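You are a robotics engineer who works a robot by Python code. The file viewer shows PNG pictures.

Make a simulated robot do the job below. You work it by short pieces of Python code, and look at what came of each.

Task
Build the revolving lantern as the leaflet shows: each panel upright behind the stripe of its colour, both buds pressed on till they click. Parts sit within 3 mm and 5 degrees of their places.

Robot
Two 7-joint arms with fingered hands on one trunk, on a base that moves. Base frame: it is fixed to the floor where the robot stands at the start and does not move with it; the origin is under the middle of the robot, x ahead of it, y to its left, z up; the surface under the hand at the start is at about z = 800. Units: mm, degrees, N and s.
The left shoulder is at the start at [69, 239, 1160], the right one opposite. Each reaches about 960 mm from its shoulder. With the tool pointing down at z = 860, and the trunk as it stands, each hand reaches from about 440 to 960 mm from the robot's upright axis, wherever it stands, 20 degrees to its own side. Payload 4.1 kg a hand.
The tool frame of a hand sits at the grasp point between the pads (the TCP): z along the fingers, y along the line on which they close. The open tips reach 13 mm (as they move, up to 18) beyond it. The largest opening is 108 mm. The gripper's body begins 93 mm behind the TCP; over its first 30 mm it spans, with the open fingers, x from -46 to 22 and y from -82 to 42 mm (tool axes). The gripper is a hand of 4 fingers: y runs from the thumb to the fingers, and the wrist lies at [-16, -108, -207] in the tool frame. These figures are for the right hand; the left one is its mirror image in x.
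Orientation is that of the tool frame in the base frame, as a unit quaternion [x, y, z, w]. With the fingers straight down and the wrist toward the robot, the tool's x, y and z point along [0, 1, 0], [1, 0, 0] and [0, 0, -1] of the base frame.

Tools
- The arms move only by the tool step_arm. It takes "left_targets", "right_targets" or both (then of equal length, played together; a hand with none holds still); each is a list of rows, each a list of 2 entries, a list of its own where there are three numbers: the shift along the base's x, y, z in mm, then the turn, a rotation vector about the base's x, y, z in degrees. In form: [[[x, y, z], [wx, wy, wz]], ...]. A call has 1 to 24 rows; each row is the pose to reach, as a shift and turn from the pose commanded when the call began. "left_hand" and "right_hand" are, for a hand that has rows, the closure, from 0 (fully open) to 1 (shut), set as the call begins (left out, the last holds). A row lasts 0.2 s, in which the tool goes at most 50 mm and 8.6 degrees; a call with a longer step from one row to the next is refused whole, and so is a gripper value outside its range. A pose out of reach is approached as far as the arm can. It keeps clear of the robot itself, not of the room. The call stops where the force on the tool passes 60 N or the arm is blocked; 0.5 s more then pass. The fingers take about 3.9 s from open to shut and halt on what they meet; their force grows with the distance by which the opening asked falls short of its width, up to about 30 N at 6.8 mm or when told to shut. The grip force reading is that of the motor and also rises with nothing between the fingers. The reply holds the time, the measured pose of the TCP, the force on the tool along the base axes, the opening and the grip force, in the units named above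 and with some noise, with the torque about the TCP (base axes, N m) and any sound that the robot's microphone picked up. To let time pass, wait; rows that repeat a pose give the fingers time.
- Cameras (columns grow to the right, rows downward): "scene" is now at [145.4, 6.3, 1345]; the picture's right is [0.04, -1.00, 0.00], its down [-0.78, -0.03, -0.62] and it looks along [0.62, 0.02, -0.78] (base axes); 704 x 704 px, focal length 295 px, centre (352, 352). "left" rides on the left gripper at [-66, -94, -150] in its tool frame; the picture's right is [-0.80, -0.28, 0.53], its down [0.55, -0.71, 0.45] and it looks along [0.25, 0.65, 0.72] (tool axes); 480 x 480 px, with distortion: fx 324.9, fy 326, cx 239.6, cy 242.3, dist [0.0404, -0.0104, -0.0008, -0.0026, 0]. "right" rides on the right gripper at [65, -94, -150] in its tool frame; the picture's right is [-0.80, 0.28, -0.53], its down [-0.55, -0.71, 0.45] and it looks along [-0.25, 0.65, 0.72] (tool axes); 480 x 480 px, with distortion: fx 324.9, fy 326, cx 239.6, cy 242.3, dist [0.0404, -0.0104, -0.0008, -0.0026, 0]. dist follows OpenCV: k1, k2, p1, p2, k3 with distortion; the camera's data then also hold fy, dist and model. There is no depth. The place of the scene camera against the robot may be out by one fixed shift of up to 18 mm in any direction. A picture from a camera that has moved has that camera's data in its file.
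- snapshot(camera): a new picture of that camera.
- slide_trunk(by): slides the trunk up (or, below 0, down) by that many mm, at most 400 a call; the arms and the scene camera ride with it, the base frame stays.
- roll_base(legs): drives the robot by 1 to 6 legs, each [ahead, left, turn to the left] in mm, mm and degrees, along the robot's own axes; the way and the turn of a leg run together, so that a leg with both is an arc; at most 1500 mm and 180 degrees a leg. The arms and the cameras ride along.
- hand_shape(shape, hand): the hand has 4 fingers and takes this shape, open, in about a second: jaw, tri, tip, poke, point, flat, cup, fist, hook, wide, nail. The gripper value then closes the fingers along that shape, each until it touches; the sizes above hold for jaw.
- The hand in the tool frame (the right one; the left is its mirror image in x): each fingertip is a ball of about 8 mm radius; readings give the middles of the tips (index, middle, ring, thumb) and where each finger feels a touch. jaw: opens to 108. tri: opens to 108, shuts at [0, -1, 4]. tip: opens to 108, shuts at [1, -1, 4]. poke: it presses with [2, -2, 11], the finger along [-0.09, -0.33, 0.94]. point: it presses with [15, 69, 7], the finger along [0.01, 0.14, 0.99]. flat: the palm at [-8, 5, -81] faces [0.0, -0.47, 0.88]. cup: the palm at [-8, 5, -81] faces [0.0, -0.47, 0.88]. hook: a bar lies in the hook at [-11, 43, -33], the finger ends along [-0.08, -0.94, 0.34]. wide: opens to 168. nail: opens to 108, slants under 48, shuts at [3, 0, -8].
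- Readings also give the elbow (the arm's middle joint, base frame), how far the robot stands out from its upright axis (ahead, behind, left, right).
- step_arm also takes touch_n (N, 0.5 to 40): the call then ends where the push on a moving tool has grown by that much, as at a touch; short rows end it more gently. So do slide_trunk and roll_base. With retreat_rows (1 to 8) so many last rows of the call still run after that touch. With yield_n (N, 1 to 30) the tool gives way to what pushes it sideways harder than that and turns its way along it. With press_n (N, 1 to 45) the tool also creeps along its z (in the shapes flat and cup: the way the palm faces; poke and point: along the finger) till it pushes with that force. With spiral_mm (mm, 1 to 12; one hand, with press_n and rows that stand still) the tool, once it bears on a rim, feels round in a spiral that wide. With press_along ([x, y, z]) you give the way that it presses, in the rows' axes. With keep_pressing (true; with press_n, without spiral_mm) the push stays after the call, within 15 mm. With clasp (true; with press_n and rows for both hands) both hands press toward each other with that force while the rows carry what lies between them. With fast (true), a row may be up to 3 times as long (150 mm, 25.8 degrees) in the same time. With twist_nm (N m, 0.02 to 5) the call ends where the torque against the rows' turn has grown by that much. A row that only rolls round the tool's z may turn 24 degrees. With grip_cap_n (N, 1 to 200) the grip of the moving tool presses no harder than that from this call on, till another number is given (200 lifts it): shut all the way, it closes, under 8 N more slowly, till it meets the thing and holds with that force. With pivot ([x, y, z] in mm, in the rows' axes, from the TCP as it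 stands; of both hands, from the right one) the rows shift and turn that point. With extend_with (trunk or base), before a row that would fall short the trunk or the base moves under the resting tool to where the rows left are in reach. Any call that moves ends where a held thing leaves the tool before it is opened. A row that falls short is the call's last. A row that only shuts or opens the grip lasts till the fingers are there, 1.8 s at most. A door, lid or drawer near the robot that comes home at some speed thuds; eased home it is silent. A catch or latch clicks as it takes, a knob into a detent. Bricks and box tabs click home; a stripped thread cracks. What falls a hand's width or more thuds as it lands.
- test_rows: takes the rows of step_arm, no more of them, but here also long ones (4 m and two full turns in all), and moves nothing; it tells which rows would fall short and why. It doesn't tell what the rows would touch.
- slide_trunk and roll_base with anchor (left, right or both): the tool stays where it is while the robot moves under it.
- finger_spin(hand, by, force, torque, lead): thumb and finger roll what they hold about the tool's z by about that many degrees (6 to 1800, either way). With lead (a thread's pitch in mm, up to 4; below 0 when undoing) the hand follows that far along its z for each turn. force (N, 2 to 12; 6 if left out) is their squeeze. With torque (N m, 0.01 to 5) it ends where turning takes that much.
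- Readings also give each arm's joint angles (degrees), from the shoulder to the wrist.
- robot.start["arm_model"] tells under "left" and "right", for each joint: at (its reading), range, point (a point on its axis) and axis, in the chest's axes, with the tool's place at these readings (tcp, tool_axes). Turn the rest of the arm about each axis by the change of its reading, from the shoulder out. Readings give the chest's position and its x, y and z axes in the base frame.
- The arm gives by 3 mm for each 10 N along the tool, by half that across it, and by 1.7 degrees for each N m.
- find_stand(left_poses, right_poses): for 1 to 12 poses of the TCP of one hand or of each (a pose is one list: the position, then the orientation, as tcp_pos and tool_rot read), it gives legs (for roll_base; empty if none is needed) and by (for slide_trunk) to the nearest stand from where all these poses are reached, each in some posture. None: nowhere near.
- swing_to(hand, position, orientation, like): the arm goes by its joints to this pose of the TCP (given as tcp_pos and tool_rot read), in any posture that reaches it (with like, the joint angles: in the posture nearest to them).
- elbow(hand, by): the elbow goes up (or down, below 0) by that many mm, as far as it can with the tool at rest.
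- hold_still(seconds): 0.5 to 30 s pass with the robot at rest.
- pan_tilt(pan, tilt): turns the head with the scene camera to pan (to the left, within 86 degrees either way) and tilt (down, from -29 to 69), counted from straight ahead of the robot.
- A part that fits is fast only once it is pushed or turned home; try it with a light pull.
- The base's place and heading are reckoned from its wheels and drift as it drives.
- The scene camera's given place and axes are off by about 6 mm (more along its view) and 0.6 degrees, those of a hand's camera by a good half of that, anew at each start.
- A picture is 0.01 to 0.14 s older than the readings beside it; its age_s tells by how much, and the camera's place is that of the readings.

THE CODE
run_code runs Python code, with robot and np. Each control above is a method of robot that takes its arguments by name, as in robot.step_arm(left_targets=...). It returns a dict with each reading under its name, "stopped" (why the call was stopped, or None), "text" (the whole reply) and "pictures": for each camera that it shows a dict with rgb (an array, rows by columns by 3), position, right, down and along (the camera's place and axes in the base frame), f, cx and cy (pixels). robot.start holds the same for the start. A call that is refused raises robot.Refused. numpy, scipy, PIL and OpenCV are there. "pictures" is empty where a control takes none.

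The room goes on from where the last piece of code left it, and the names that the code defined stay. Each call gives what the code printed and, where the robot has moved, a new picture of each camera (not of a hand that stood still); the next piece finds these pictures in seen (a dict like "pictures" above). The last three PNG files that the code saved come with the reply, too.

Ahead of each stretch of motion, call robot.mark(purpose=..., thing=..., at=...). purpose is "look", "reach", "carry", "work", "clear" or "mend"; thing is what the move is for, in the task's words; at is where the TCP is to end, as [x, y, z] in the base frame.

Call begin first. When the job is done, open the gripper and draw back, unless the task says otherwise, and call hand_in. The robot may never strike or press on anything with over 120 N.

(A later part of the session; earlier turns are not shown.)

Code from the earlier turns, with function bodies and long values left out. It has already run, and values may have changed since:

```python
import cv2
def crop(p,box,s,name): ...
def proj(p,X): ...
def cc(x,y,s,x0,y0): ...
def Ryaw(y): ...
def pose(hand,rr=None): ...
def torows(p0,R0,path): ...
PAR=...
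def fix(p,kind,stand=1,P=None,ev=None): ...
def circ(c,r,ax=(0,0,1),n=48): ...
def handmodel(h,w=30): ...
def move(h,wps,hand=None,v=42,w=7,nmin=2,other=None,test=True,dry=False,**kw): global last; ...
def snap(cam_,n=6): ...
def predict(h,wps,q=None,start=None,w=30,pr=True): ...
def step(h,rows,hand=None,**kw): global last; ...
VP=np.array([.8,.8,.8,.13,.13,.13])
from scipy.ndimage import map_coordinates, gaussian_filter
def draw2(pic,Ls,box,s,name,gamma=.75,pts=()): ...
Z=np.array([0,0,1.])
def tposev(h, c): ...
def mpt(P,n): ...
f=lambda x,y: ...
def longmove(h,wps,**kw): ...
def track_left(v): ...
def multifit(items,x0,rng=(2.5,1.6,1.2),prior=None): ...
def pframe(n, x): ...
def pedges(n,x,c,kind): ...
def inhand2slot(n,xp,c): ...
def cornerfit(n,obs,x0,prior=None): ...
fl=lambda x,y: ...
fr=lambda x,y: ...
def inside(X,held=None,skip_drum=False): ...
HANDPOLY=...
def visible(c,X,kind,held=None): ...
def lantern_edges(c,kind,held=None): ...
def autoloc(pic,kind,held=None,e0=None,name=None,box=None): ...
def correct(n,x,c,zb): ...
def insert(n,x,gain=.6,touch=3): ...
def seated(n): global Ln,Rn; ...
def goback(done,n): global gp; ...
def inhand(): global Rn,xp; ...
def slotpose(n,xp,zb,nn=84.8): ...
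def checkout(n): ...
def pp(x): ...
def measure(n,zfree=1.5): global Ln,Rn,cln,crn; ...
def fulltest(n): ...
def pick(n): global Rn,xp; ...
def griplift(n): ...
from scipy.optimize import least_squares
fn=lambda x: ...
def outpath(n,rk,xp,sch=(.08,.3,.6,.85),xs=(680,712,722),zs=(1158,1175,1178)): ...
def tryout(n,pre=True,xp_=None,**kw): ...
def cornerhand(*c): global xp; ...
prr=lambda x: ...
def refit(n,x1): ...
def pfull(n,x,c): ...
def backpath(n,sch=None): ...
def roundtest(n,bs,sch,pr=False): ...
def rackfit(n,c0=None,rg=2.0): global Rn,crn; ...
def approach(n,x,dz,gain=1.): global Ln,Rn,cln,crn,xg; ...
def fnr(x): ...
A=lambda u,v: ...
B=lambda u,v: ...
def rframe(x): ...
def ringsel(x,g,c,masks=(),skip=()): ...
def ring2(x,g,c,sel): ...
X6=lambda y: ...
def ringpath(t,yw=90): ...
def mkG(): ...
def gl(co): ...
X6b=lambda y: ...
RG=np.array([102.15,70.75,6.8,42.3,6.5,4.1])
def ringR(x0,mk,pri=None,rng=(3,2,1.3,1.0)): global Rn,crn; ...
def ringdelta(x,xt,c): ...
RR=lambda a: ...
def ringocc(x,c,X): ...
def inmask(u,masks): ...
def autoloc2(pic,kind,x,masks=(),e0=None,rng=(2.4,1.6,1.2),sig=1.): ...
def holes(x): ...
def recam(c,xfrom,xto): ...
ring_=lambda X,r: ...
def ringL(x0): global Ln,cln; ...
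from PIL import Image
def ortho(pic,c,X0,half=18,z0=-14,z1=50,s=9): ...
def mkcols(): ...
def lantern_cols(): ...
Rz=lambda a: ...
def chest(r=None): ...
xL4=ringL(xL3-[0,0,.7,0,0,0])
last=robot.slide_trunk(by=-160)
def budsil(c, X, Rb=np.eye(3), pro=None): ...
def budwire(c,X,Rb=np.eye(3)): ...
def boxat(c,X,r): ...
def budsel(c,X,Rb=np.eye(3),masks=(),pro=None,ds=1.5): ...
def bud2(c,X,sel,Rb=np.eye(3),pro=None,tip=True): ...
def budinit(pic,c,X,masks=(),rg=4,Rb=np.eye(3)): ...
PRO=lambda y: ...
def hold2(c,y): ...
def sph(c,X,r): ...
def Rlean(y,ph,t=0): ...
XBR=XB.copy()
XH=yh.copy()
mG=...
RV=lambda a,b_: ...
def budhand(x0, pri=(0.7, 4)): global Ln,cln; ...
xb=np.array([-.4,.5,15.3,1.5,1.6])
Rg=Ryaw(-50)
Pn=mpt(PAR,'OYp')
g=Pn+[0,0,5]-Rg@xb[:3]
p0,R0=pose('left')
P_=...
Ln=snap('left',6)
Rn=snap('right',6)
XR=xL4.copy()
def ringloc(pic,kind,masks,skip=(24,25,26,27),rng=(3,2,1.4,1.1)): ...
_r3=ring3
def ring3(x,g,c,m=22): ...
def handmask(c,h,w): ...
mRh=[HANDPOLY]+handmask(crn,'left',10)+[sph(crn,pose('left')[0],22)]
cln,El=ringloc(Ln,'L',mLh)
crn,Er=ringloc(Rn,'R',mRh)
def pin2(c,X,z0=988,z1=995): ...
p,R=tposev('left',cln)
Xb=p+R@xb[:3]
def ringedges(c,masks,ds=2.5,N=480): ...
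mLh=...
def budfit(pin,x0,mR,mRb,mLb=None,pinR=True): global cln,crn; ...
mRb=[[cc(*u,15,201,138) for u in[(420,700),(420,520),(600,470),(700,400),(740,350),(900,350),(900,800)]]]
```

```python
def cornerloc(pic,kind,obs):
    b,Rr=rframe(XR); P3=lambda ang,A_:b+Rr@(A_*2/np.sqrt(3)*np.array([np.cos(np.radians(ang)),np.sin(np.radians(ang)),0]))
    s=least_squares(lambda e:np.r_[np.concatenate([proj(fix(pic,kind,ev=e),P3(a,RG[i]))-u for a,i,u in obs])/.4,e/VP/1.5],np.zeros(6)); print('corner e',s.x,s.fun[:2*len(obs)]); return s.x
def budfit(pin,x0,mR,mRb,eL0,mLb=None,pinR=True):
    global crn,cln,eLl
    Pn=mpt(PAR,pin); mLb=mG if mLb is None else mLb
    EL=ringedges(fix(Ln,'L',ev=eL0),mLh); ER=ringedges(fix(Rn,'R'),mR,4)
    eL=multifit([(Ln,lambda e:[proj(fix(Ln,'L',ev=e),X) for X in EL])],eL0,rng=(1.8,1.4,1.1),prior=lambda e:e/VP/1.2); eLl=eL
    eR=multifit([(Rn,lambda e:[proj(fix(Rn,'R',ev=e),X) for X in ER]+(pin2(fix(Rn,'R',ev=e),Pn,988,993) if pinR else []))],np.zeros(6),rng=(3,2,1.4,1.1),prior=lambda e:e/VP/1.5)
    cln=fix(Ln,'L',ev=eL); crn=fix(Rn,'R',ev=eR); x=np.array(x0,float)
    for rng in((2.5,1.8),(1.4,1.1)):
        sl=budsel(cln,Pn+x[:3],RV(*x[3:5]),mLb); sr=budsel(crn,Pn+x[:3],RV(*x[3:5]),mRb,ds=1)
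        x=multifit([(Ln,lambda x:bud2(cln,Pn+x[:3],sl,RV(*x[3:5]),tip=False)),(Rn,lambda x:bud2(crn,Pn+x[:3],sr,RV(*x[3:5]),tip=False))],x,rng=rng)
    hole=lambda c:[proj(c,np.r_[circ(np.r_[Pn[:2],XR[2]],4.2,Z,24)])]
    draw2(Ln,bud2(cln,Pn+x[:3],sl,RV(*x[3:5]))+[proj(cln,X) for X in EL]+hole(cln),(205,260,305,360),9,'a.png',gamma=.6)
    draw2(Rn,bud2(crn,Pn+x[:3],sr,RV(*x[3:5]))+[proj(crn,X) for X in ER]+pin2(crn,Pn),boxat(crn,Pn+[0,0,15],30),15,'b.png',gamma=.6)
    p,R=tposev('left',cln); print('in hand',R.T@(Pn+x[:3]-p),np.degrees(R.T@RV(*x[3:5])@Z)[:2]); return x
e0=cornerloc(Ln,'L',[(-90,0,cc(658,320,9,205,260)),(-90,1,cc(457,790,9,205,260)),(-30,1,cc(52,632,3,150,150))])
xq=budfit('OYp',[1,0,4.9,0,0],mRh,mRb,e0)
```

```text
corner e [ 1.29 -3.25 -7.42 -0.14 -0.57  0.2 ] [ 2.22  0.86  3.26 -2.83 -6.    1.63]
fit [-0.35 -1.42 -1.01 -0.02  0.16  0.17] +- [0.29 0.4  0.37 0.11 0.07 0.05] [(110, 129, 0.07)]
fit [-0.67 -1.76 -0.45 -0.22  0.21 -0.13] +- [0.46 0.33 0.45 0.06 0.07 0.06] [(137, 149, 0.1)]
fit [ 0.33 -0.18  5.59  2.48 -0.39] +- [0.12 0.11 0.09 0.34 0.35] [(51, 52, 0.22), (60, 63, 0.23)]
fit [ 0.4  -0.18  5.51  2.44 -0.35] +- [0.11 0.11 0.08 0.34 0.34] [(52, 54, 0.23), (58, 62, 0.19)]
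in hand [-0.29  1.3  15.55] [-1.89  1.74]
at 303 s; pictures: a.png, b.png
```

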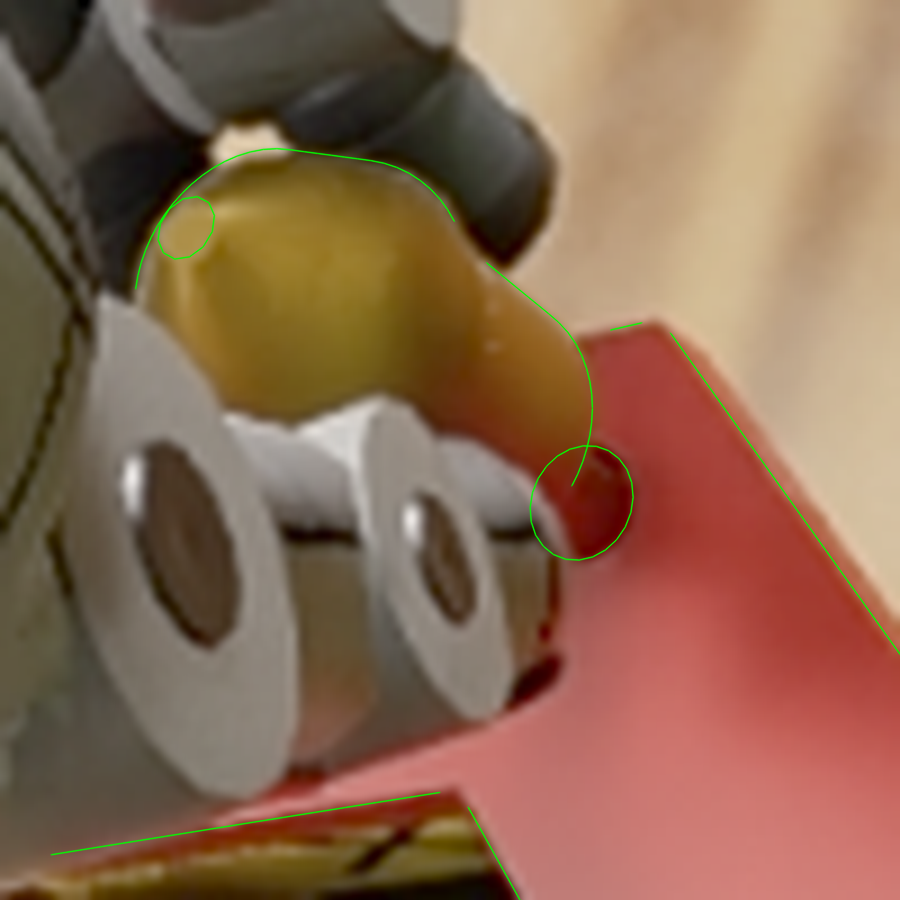

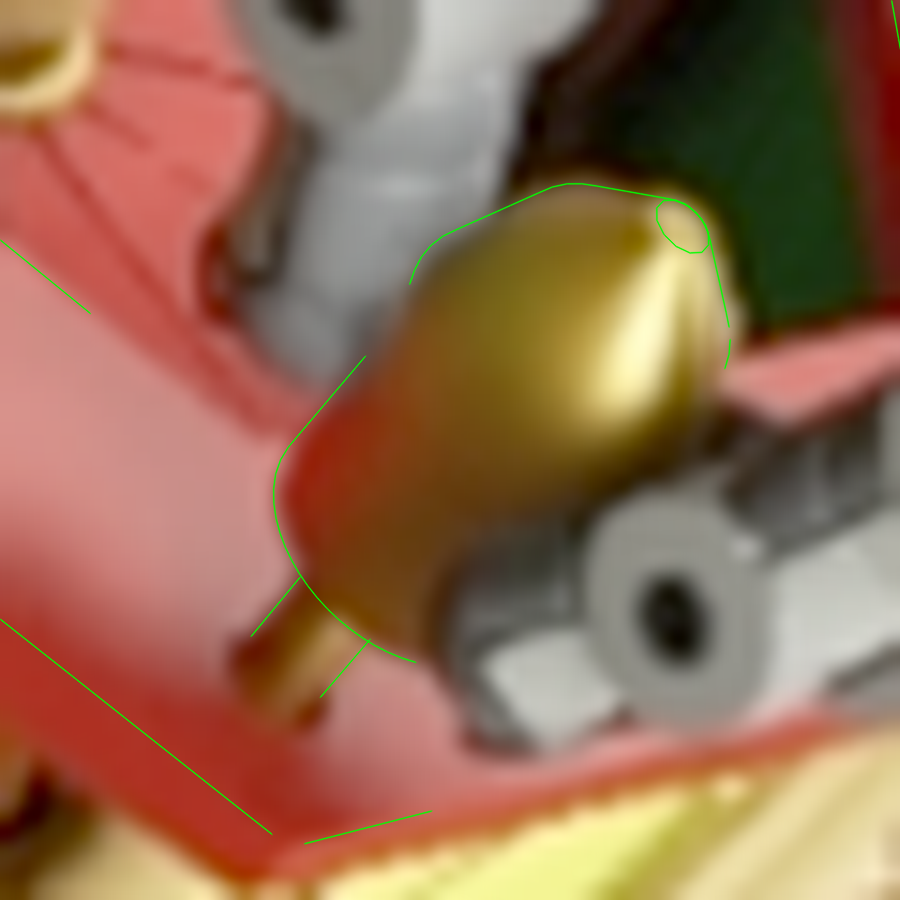

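```python
rv=np.array([-2.1,.3,0]); d=np.array([-.32,.75]); z0=last['left_tcp_pos'][2]
rows=[[*(d*a),-z,*(rv*a)] for a,z in[(.5,.7),(1,1.8),(1,3.2),(1,4.8),(1,6.3),(1,7.8),(1,9.3),(1,10.8),(1,12.3),(1,13.6),(1,14.8),(1,16),(1,17)]]
print(robot.test_rows(left_targets=[[r[:3],r[3:]] for r in rows])['text'].split('\n')[0])
step('left',rows,touch_n=3); print(z0-last['left_tcp_pos'][2]); print([l for l in last['text'].split('\n') if 'sound' in l or 'heard' in l or 'click' in l])
Ln=snap('left',6); Rn=snap('right',6); crop(Rn,(201,138,261,198),15,'b.png'); crop(Ln,(205,250,305,350),9,'a.png')
```

```text
every row is in reach
left t 306.4 stop stopped in row 13 (left hand): the force on the tool changed by as much as was asked; the commanded pose now lies on the row's line, as far along as the tool got [ 536.7  483.8 1002.1] ypr [-49.95  -1.4   -1.85] F [-1.5, 0.1, -1.1] T [-0.01, 0.03, -0.03] w 7.8 gf 16.8 q [ 61.  95. -82. 142.  59. -31.  31.] tips [[-9.8, 11.5, 4.9], [9.4, 10.3, 3.8], [27.2, -3.6, -71.2], [0.3, -13.8, 3.1]]
   > left_touch: [[-6.6, 8.1, 5.0], [6.5, 6.7, 3.0], -, [0.2, -9.0, 2.1]]
   > left joints allow a turn about the tool's z of: [210.0, -10.0]
   > heard: snap
   > stopped in row 13 (left hand): the force on the tool changed by as much as was asked; the commanded pose now lies on the row's line, as far along as the tool got
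14.100000000000023
['heard: snap']
at 307 s; pictures: scene, left, b.png, a.png
```

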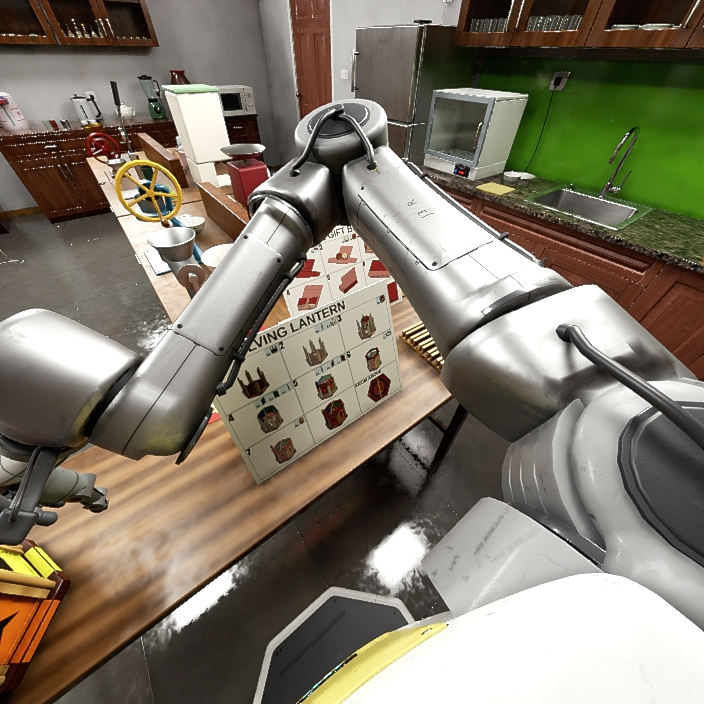

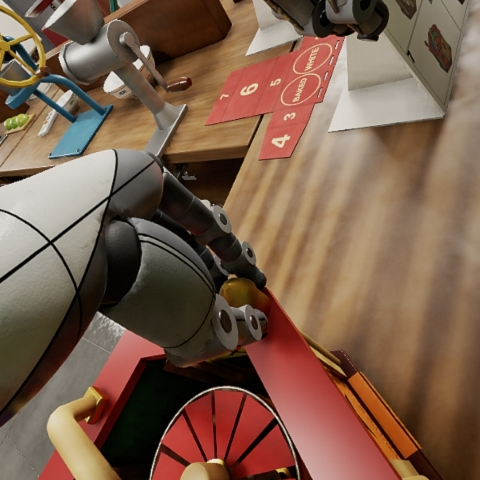

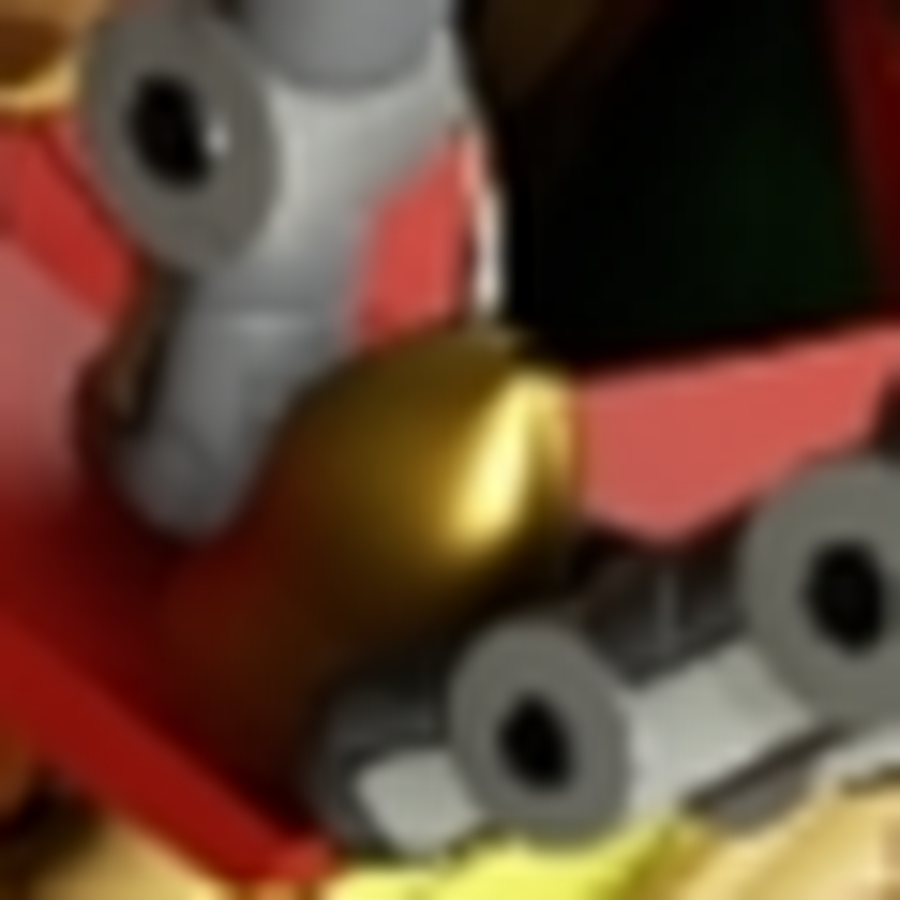

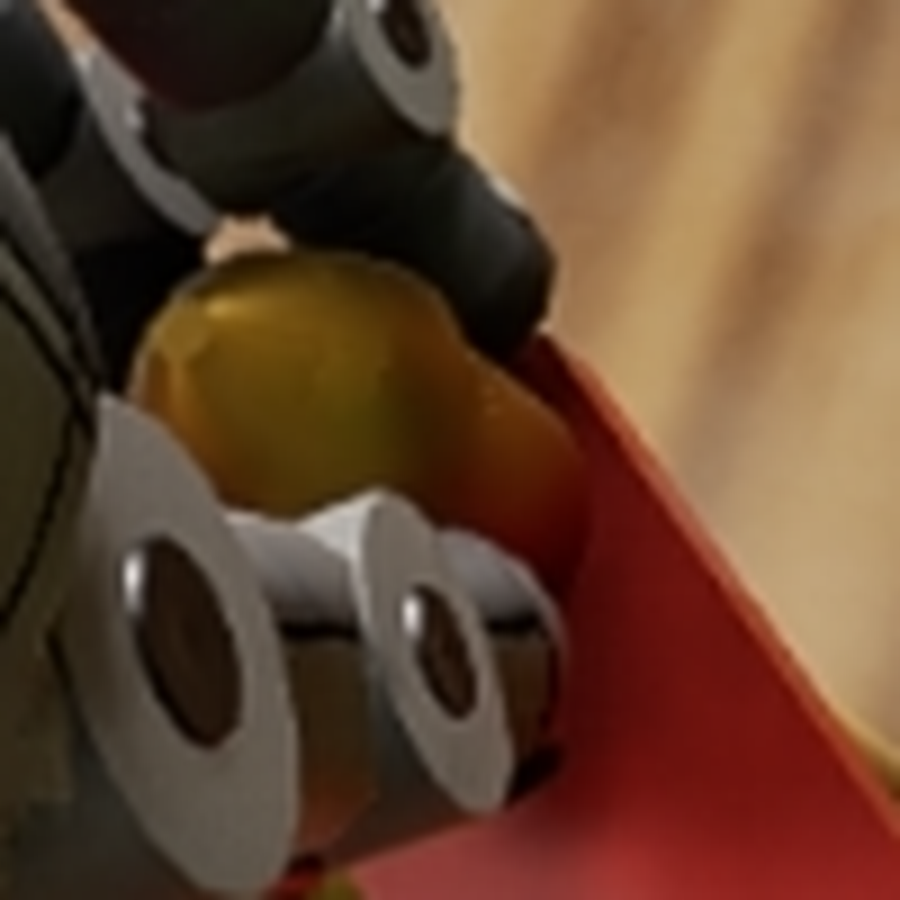

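```python
mRh=[HANDPOLY]+handmask(fix(Rn,'R'),'left',10)+[sph(fix(Rn,'R'),pose('left')[0],22)]
mRb=[[cc(*u,15,201,138) for u in[(290,880),(290,660),(480,600),(570,510),(900,500),(900,900)]]]
e0=cornerloc(Ln,'L',[(-90,0,cc(538,330,9,205,250)),(-90,1,np.array([242,343.5]))])
e0=np.zeros(6); EL=ringedges(fix(Ln,'L'),mLh); e0=multifit([(Ln,lambda e:[proj(fix(Ln,'L',ev=e),X) for X in EL])],np.array([0,-1.5,0,0,0,0]),rng=(4,3,2),prior=lambda e:e/VP/.7)
xq=budfit('OYp',[0,0,-11,0,0],mRh,mRb,e0,pinR=False); print('ring top - pin top',XR[2]-Pn[2])
```

```text
corner e [ 0.21 -0.99  1.34  0.11  0.12  0.36] [ 3.12  2.51 -2.94 -2.54]
fit [ 3.48  2.    5.16  0.3  -0.8   0.54] +- [0.4  0.5  0.46 0.14 0.09 0.07] [(101, 114, 0.17)]
fit [ 3.47  2.11  4.75  0.34 -0.78  0.55] +- [0.35 0.49 0.39 0.14 0.08 0.07] [(107, 115, 0.13)]
fit [-0.01 -1.41 -0.81 -0.21  0.1  -0.1 ] +- [0.69 0.37 0.62 0.07 0.09 0.06] [(112, 129, 0.1)]
fit [  0.85   0.63 -12.96  -0.56  -1.08] +- [0.1  0.09 0.15 0.3  0.3 ] [(55, 56, 0.1), (49, 60, 0.43)]
fit [  0.97   0.6  -13.14  -0.65  -1.31] +- [0.1  0.09 0.13 0.3  0.35] [(53, 54, 0.11), (41, 61, 0.26)]
in hand [-0.93 -0.19 13.31] [-1.55  0.65]
ring top - pin top -11.146320008980865
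at 307 s; pictures: a.png, b.png
```

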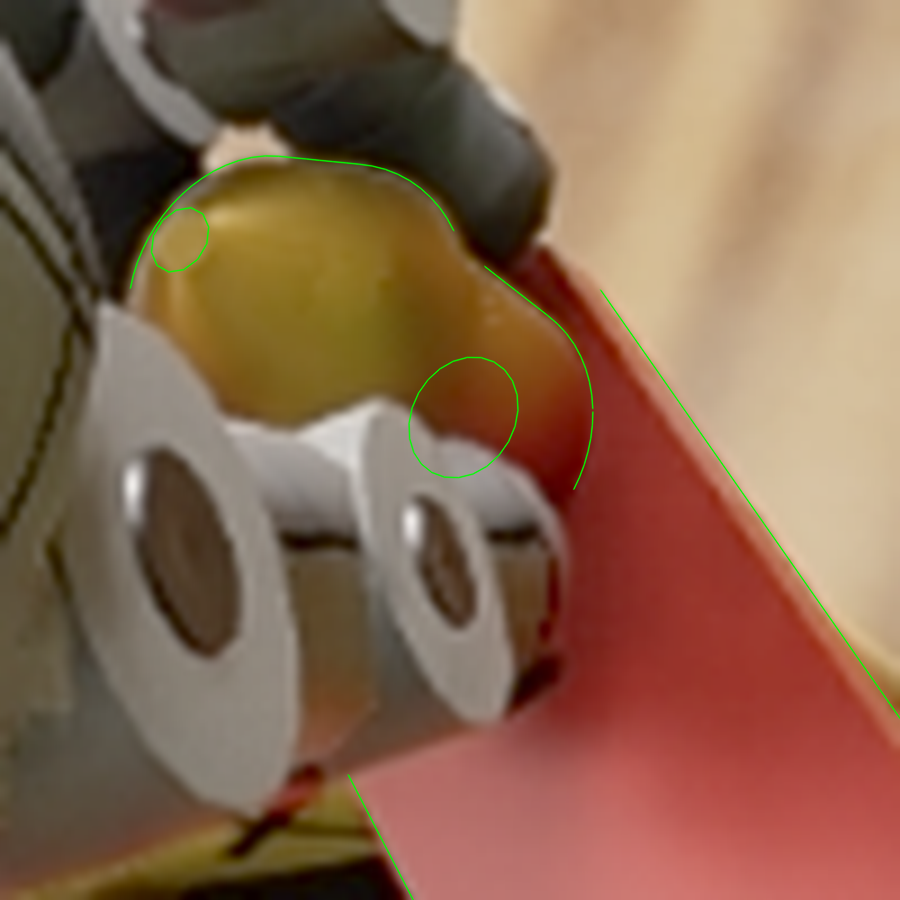

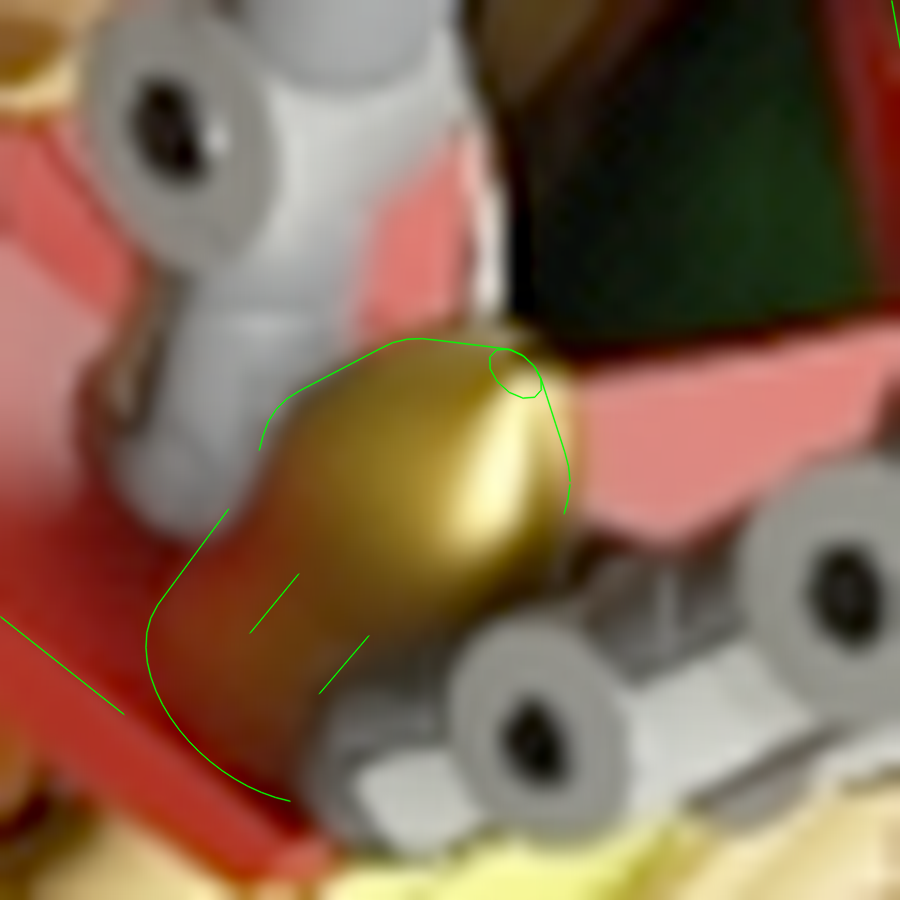

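```python
def seatfit(pin,mRb,z0=-11):
    Pn=mpt(PAR,pin); x=np.array([z0*1.]); 
    for rng in((2.5,1.8),(1.4,1.1)):
        sr=budsel(crn,Pn+[0,0,x[0]],masks=mRb,ds=1); x=multifit([(Rn,lambda x:bud2(crn,Pn+[0,0,x[0]],sr,tip=False))],x,rng=rng)
    draw2(Rn,bud2(crn,Pn+[0,0,x[0]],sr),boxat(crn,Pn+[0,0,10],30),15,'b.png',gamma=.6); return x[0]
print('before',seatfit('OYp',mRb))
robot.mark(purpose="work",thing="first bud",at=(pose('left')[0]+[0,0,1]).round().tolist())
step('left',[[0,0,z] for z in(.4,.8,1.1,1.1,1.1,1.1)],touch_n=3.5)
Rold=Rn; Rn=snap('right',6); print('pulled',seatfit('OYp',mRb))
```

```text
fit [-11.79] +- [0.2] [(50, 60, 0.4)]
fit [-11.45] +- [0.19] [(36, 57, 0.1)]
before -11.453801143631718
left t 308.0 stop stopped in row 5 (left hand): the force on the tool changed by as much as was asked; the commanded pose now lies on the row's line, as far along as the tool got [ 536.7  484.1 1002.2] ypr [-49.84  -1.4   -1.85] F [-1.2, 1.1, -1.2] T [0.0, -0.01, 0.03] w 6.7 gf 20.1 q [ 61.  95. -82. 142.  58. -31.  32.] tips [[-10.5, 11.2, 4.9], [9.4, 10.3, 3.8], [27.2, -3.6, -71.2], [0.3, -13.8, 3.1]]
   > left_mean force: [-3.05, -0.67, -3.98]
   > left_touch: [[-8.0, 8.2, 4.6], [6.3, 7.1, 4.7], -, [0.2, -8.8, 2.1]]
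   > right_mean force: [-0.62, -1.04, 0.89]
   > left joints allow a turn about the tool's z of: [210.0, -10.0]
   > stopped in row 5 (left hand): the force on the tool changed by as much as was asked; the commanded pose now lies on the row's line, as far along as the tool got
fit [-11.86] +- [0.17] [(48, 60, 0.29)]
fit [-11.24] +- [0.19] [(37, 58, 0.09)]
pulled -11.238827358427361
at 308 s; pictures: scene, b.png
```

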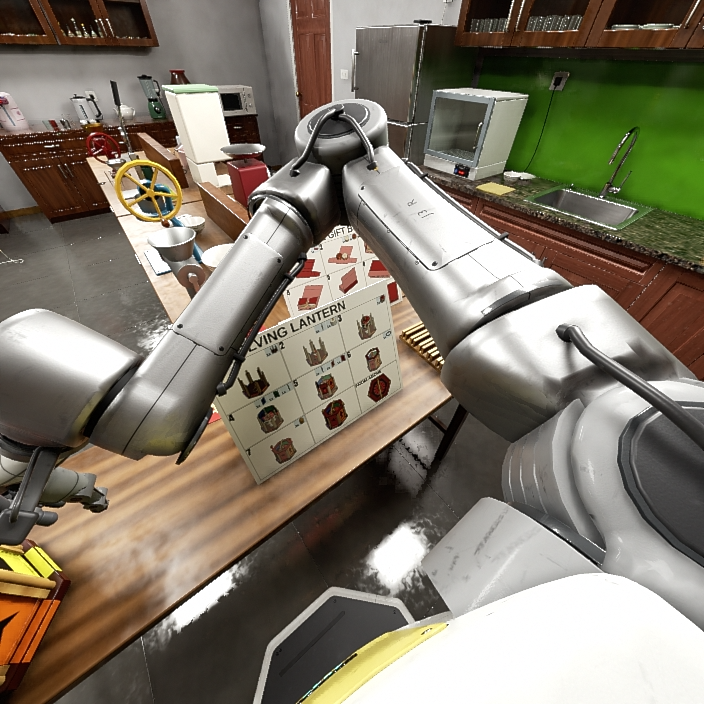

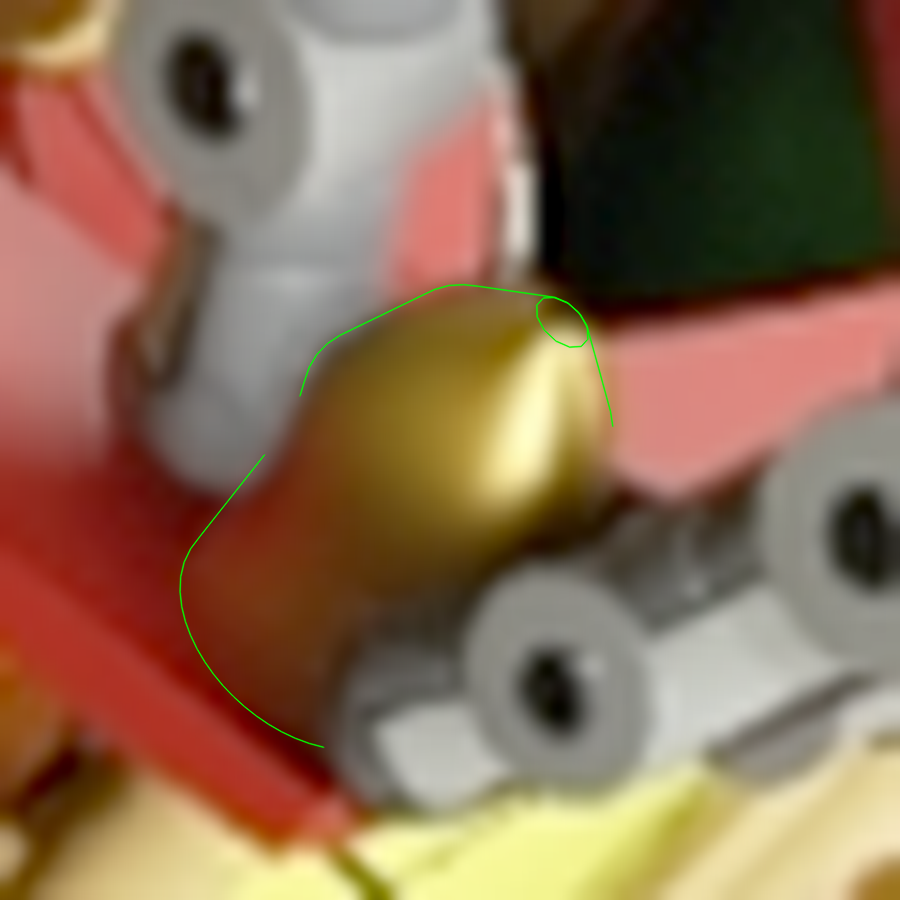

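```python
Rg=Ryaw(-108); g=XBR+[0,0,16.8]-Rg@[0,2.4,0]; p0,R0=pose('left')
P_=[(p0+[0,0,22],R0),(p0+[1,1,45],Ryaw(-56)),(np.array([585,500,1068.]),Ryaw(-68)),(np.array([712,560,1055.]),Ryaw(-98)),(g+[0,0,135],Ryaw(-106)),(g+[0,0,40],Rg),(g,Rg)]
predict('left',P_,w=20); print(robot.test_rows(left_targets=torows(p0,R0,P_))['text'])
```

```text
pred [ 537.  484. 1024.] [ 65.  96. -81. 143.  66. -32.  28.] elbow [ 269.  834. 1335.] arm 138 hand 9 leaflet 419
  pred [ 538.  485. 1047.] [ 71.  97. -81. 142.  79. -35.  15.] elbow [ 270.  830. 1349.] arm 162 hand 27 leaflet 421
  pred [ 585.  500. 1068.] [ 76.  92. -78. 128. 108. -42. -18.] elbow [ 300.  818. 1353.] arm 182 hand 44 leaflet 420
  pred [ 712.  560. 1055.] [ 75.  71. -70.  80. 131. -77. -73.] elbow [ 414.  752. 1303.] arm 194 hand 29 leaflet 426
  pred [743. 583. 963.] [ 70.  59. -70.  60. 128. -83. -92.] elbow [ 455.  707. 1246.] arm 172 hand 54 leaflet 480
  pred [743. 583. 868.] [  64.   51.  -70.   49.  126.  -82. -101.] elbow [ 470.  674. 1191.] arm 103 hand 51 leaflet 468
  pred [743. 583. 828.] [  63.   46.  -70.   41.  124.  -82. -106.] elbow [ 477.  651. 1166.] arm 73 hand 51 leaflet 449
every row is in reach
left fingertips at the last pose, as now bent (base frame): [[729.0, 575.0, 822.0], [749.0, 569.0, 824.0], [770.0, 578.0, 899.0], [747.0, 595.0, 825.0]]
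at 308 s; pictures: scene
```

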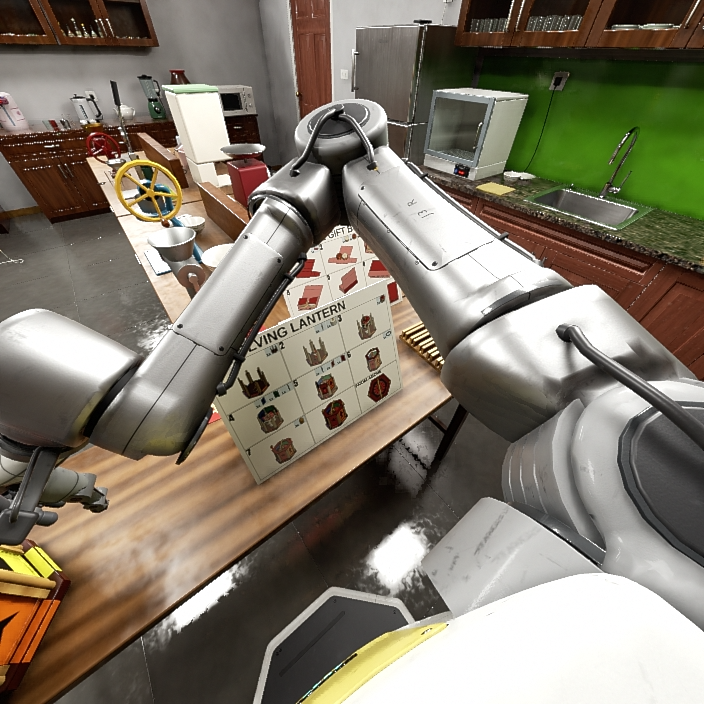

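```python
robot.mark(purpose="clear",thing="first bud",at=(p0+[0,0,50]).round().tolist())
step('left',[[0,0,0]],hand=0.815); assert last['left_gripper_width']>16 and 'left_touch' not in last
p0,R0=pose('left'); P_[0]=(p0+[0,0,24],R0); P_[1]=(p0+[1,1,50],Ryaw(-56)); P_[2]=(np.array([585,500,1072.]),Ryaw(-68)); P_[3]=(np.array([714,558,1058.]),Ryaw(-98))
robot.mark(purpose="reach",thing="second bud",at=g.round().tolist())
move('left',P_[:-1],v=30,w=8)
print(last['left_elbow']); predict('left',[(g,Rg)],w=20)
Ln=snap('left',6); cln=fix(Ln,'L'); draw2(Ln,bud2(cln,XBR,budsel(cln,XBR))+hold2(cln,XH),(190,220,340,380),7,'a.png')
Rn=snap('right',6); crop(Rn,(105,30,305,220),5,'b.png')
```

```text
left t 309.5 stop None [ 536.7  483.6 1002.5] ypr [-49.84  -1.4   -1.85] F [0.1, 0.0, -0.5] T [-0.01, 0.0, -0.03] w 21.6 gf 0.0 q [ 61.  95. -82. 143.  59. -31.  31.] tips [[-10.2, 18.1, 4.2], [10.0, 18.2, 3.8], [26.7, -7.3, -60.3], [1.0, -18.8, 2.5]]
   > left_mean force: [0.27, 0.16, -0.49]
   > right_mean force: [0.17, 0.27, -0.05]
   > left joints allow a turn about the tool's z of: [210.0, -10.0]
left t 313.9 stop None [742.7 581.1 868.1] ypr [-107.83    0.17    0.32] F [-0.3, 0.8, 0.3] T [0.0, 0.02, -0.04] w 21.4 gf 0.0 q [  64.   53.  -69.   54.  125.  -80. -100.] tips [[-10.2, 18.1, 4.2], [10.0, 18.2, 3.8], [27.8, -7.7, -59.6], [1.0, -18.8, 2.5]]
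   > left joints allow a turn about the tool's z of: [30.0, -60.0]
[462.4, 685.6, 1192.7]
  pred [743. 583. 828.] [  62.   47.  -69.   42.  123.  -82. -106.] elbow [ 476.  653. 1165.] arm 73 hand 50 leaflet 450
at 314 s; pictures: scene, left, a.png, b.png
```

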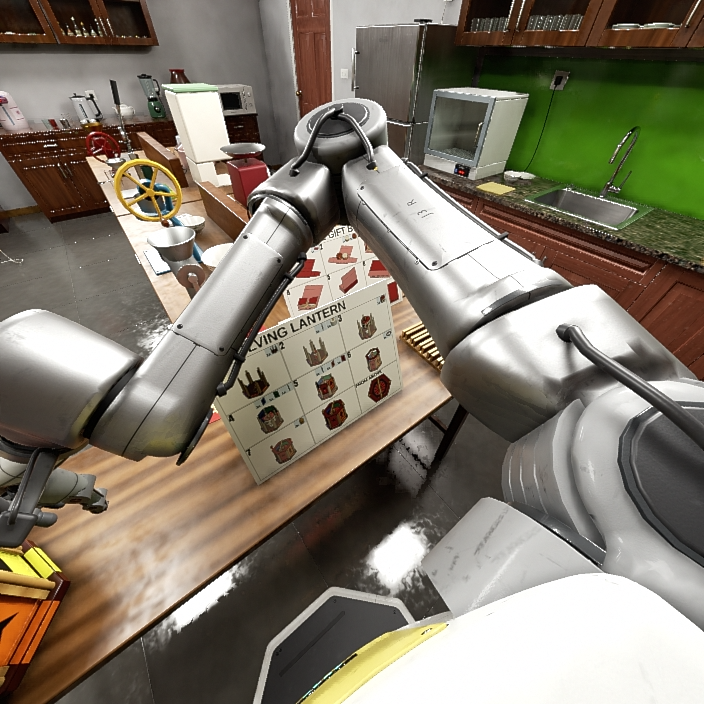

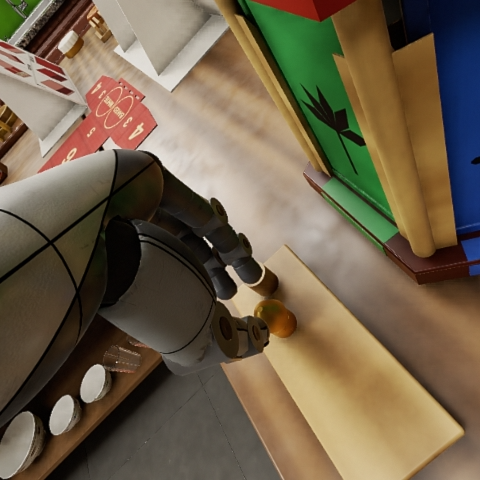

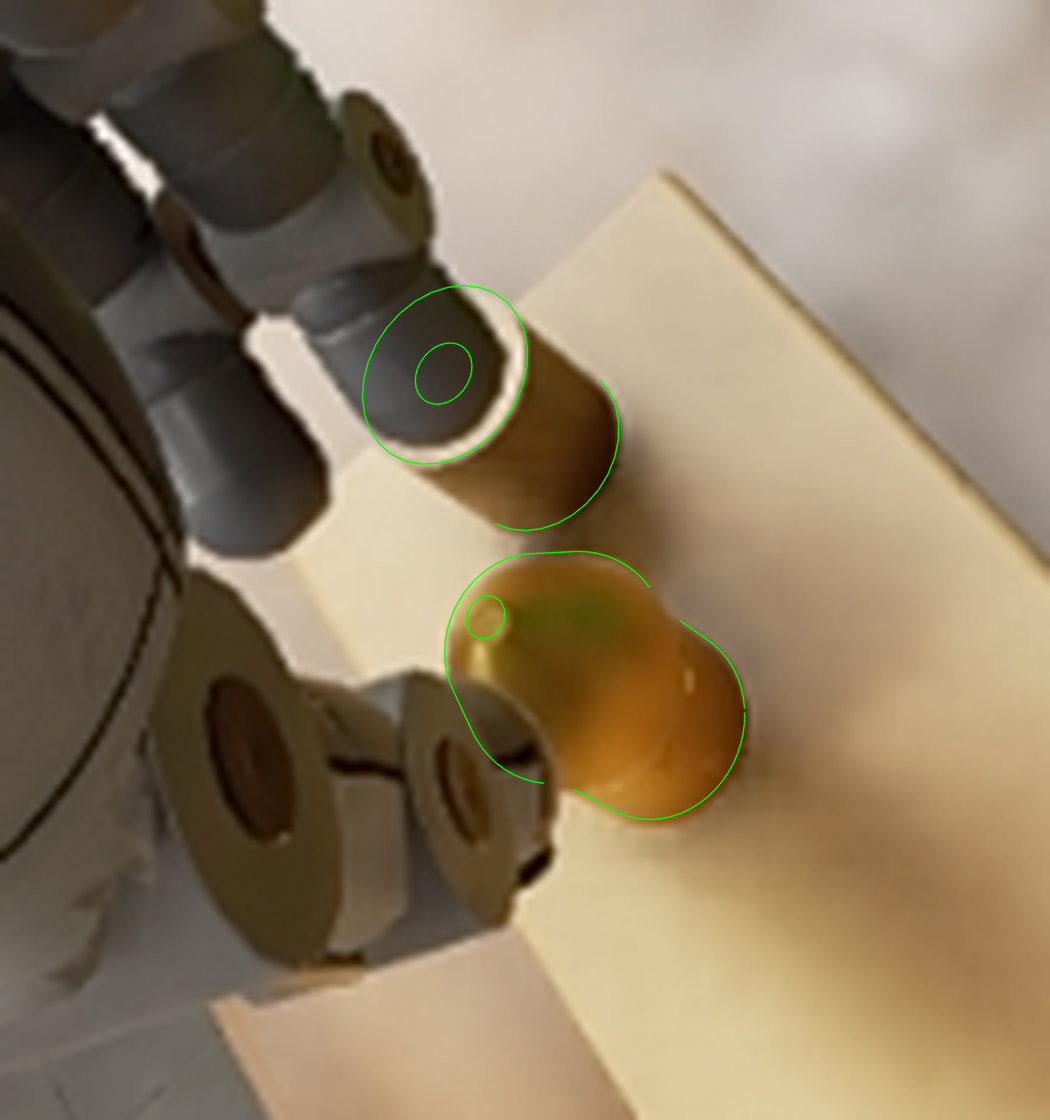

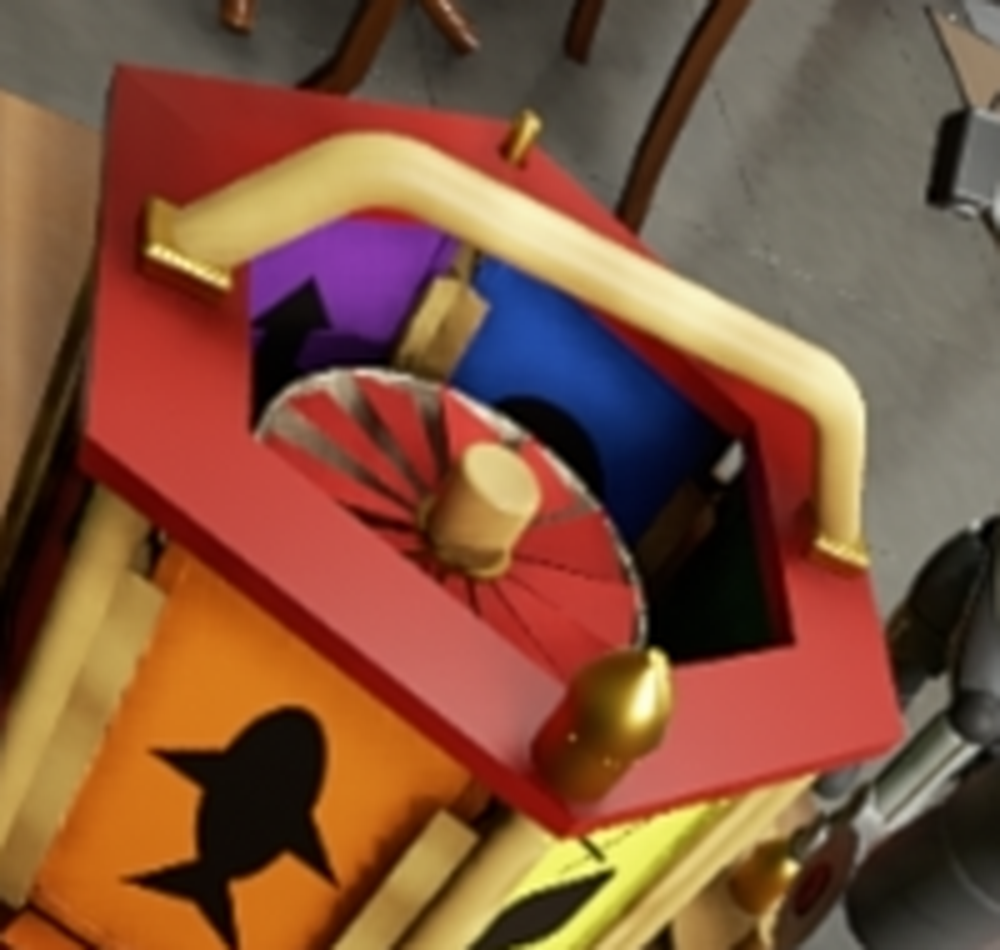

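```python
mT2=[[cc(*u,7,190,220) for u in[(-100,400),(200,555),(300,665),(410,655),(500,680),(565,745),(570,870),(510,940),(-100,1100)]]]
sl=budsel(cln,XBR,masks=mT2)
y=multifit([(Ln,lambda y:bud2(cln,np.r_[y,811.2],sl))],XBR[:2],rng=(2,1.4,1)); Xb=np.r_[y,811.2]
p,R=tposev('left',cln); print(p,R.T@(Xb-p)); tgt=np.array([0,3.1,16.6]); d=Xb-R@tgt-p; print(d)
step('left',[[d[0]*a,d[1]*a,d[2]*b_] for a,b_ in[(.6,.1),(1,.25),(1,.42),(1,.58),(1,.7),(1,.8),(1,.89),(1,.96),(1,1)]],touch_n=2.5)
Ln=snap('left',4); cln=fix(Ln,'L'); p,R=tposev('left',cln); Xg=p+R@tgt
X0=budinit(Ln,cln,Xg,mT2,rg=3); sl=budsel(cln,X0,masks=mT2)
y=multifit([(Ln,lambda y:bud2(cln,y,sl,tip=False))],X0,rng=(1.6,1.2,1),prior=lambda y:[(y[2]-Xg[2])/.3]); print(R.T@(y-p))
draw2(Ln,bud2(cln,y,sl),(190,210,320,360),7,'a.png')
```

```text
fit [742.67 581.11] +- [0.04 0.05] [(75, 77, 0.13)]
[743.29 583.23 867.09] [-0.19  2.21 55.89]
[  0.26   0.85 -39.29]
left t 316.2 stop stopped in row 8 (left hand): the force on the tool changed by as much as was asked; the commanded pose now lies on the row's line, as far along as the tool got [743.2 582.8 835.5] ypr [-107.72    0.04    0.23] F [0.9, -0.1, 0.6] T [-0.02, -0.01, -0.01] w 20.5 gf 0.0 q [  62.   49.  -68.   48.  123.  -81. -103.] tips [[-10.2, 18.1, 4.2], [8.7, 17.4, 5.1], [27.8, -7.7, -59.6], [1.0, -18.8, 2.5]]
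   > left_touch: [-, [5.9, 35.6, 2.3], -, -]
   > left joints allow a turn about the tool's z of: [10.0, -60.0]
   > stopped in row 8 (left hand): the force on the tool changed by as much as was asked; the commanded pose now lies on the row's line, as far along as the tool got
fit [742.05 580.05 819.  ] +- [0.1  0.27 0.32] [(38, 63, 0.09)]
[ 1.24  5.38 16.45]
at 316 s; pictures: scene, left, a.png
```

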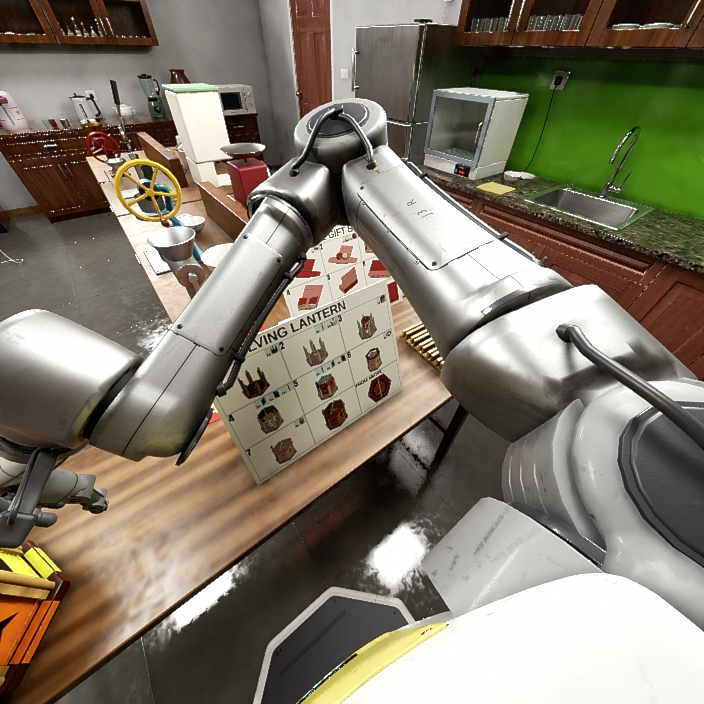

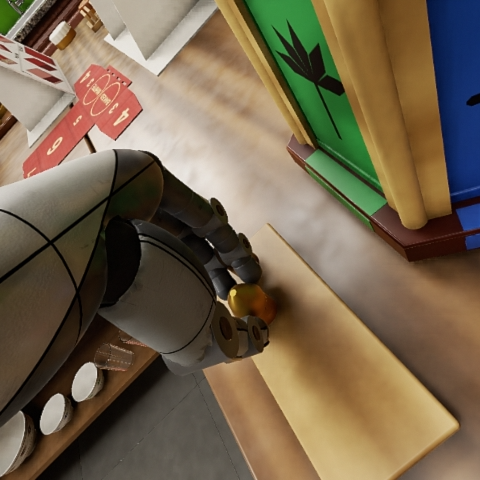

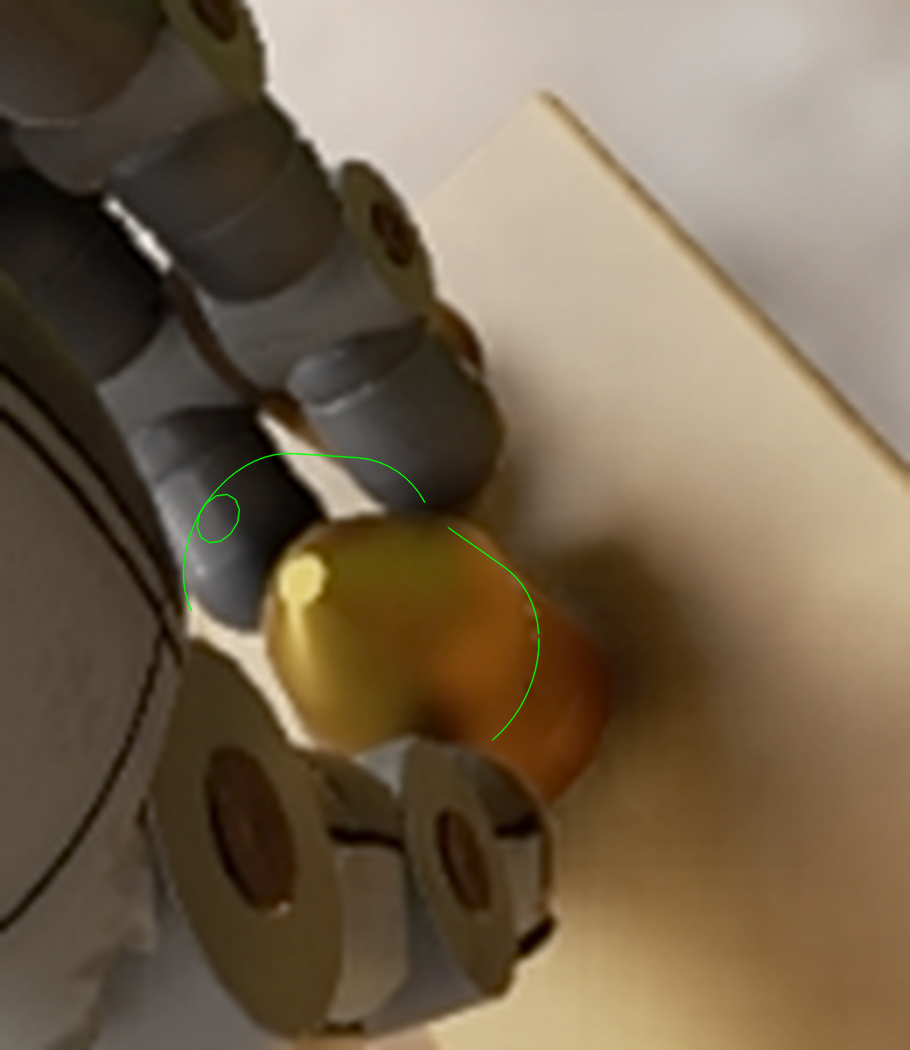

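```python
X0=budinit(Ln,cln,Xb,mT2,rg=3); sl=budsel(cln,X0,masks=mT2)
y=multifit([(Ln,lambda y:bud2(cln,y,sl))],X0,rng=(1.6,1.2,1),prior=lambda y:[(y[2]-811.2)/.3]); print(p,R.T@(y-p))
draw2(Ln,bud2(cln,y,sl)+hold2(cln,XH),(190,210,320,360),7,'a.png')
# finger shape, from the right camera's side view of the first bud's grip
pic=Rold; c_=fix(pic,'R',ev=np.array([0,-1.41,-.81,-.21,.1,-.1])); Rt_=Ryaw(-49.9)@RV(-1.4,-1.85); pt_=mpt(PAR,'OYp')+[0,0,-11.3]-Rt_@[-.3,1,15.3]
yy,zz=np.meshgrid(np.arange(-45,60,.1),np.arange(-50,20,.1)); Q=np.stack([np.full_like(yy,-17.),yy,zz],-1)@Rt_.T+pt_
u=proj(c_,Q.reshape(-1,3)).reshape(*yy.shape,2)-.5
im=np.stack([map_coordinates(pic['rgb'][...,i].astype(float),[u[...,1],u[...,0]],order=3) for i in range(3)],-1); im=(255*(np.clip(im,0,255)/255)**.7).astype(np.uint8).copy()
for v_ in range(-40,60,10): cv2.line(im,((v_+45)*10,0),((v_+45)*10,700),(0,160,255) if v_ else (255,255,0),1)
for v_ in range(-40,20,10): cv2.line(im,(0,(v_+50)*10),(1050,(v_+50)*10),(0,160,255) if v_ else (255,255,0),1)
Image.fromarray(im).save('b.png')
```

```text
fit [741.52 584.5  811.81] +- [0.08 0.26 0.35] [(74, 82, 0.2)]
[742.49 585.58 835.44] [-0.64  1.3  23.63]
at 316 s; pictures: a.png, b.png
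```

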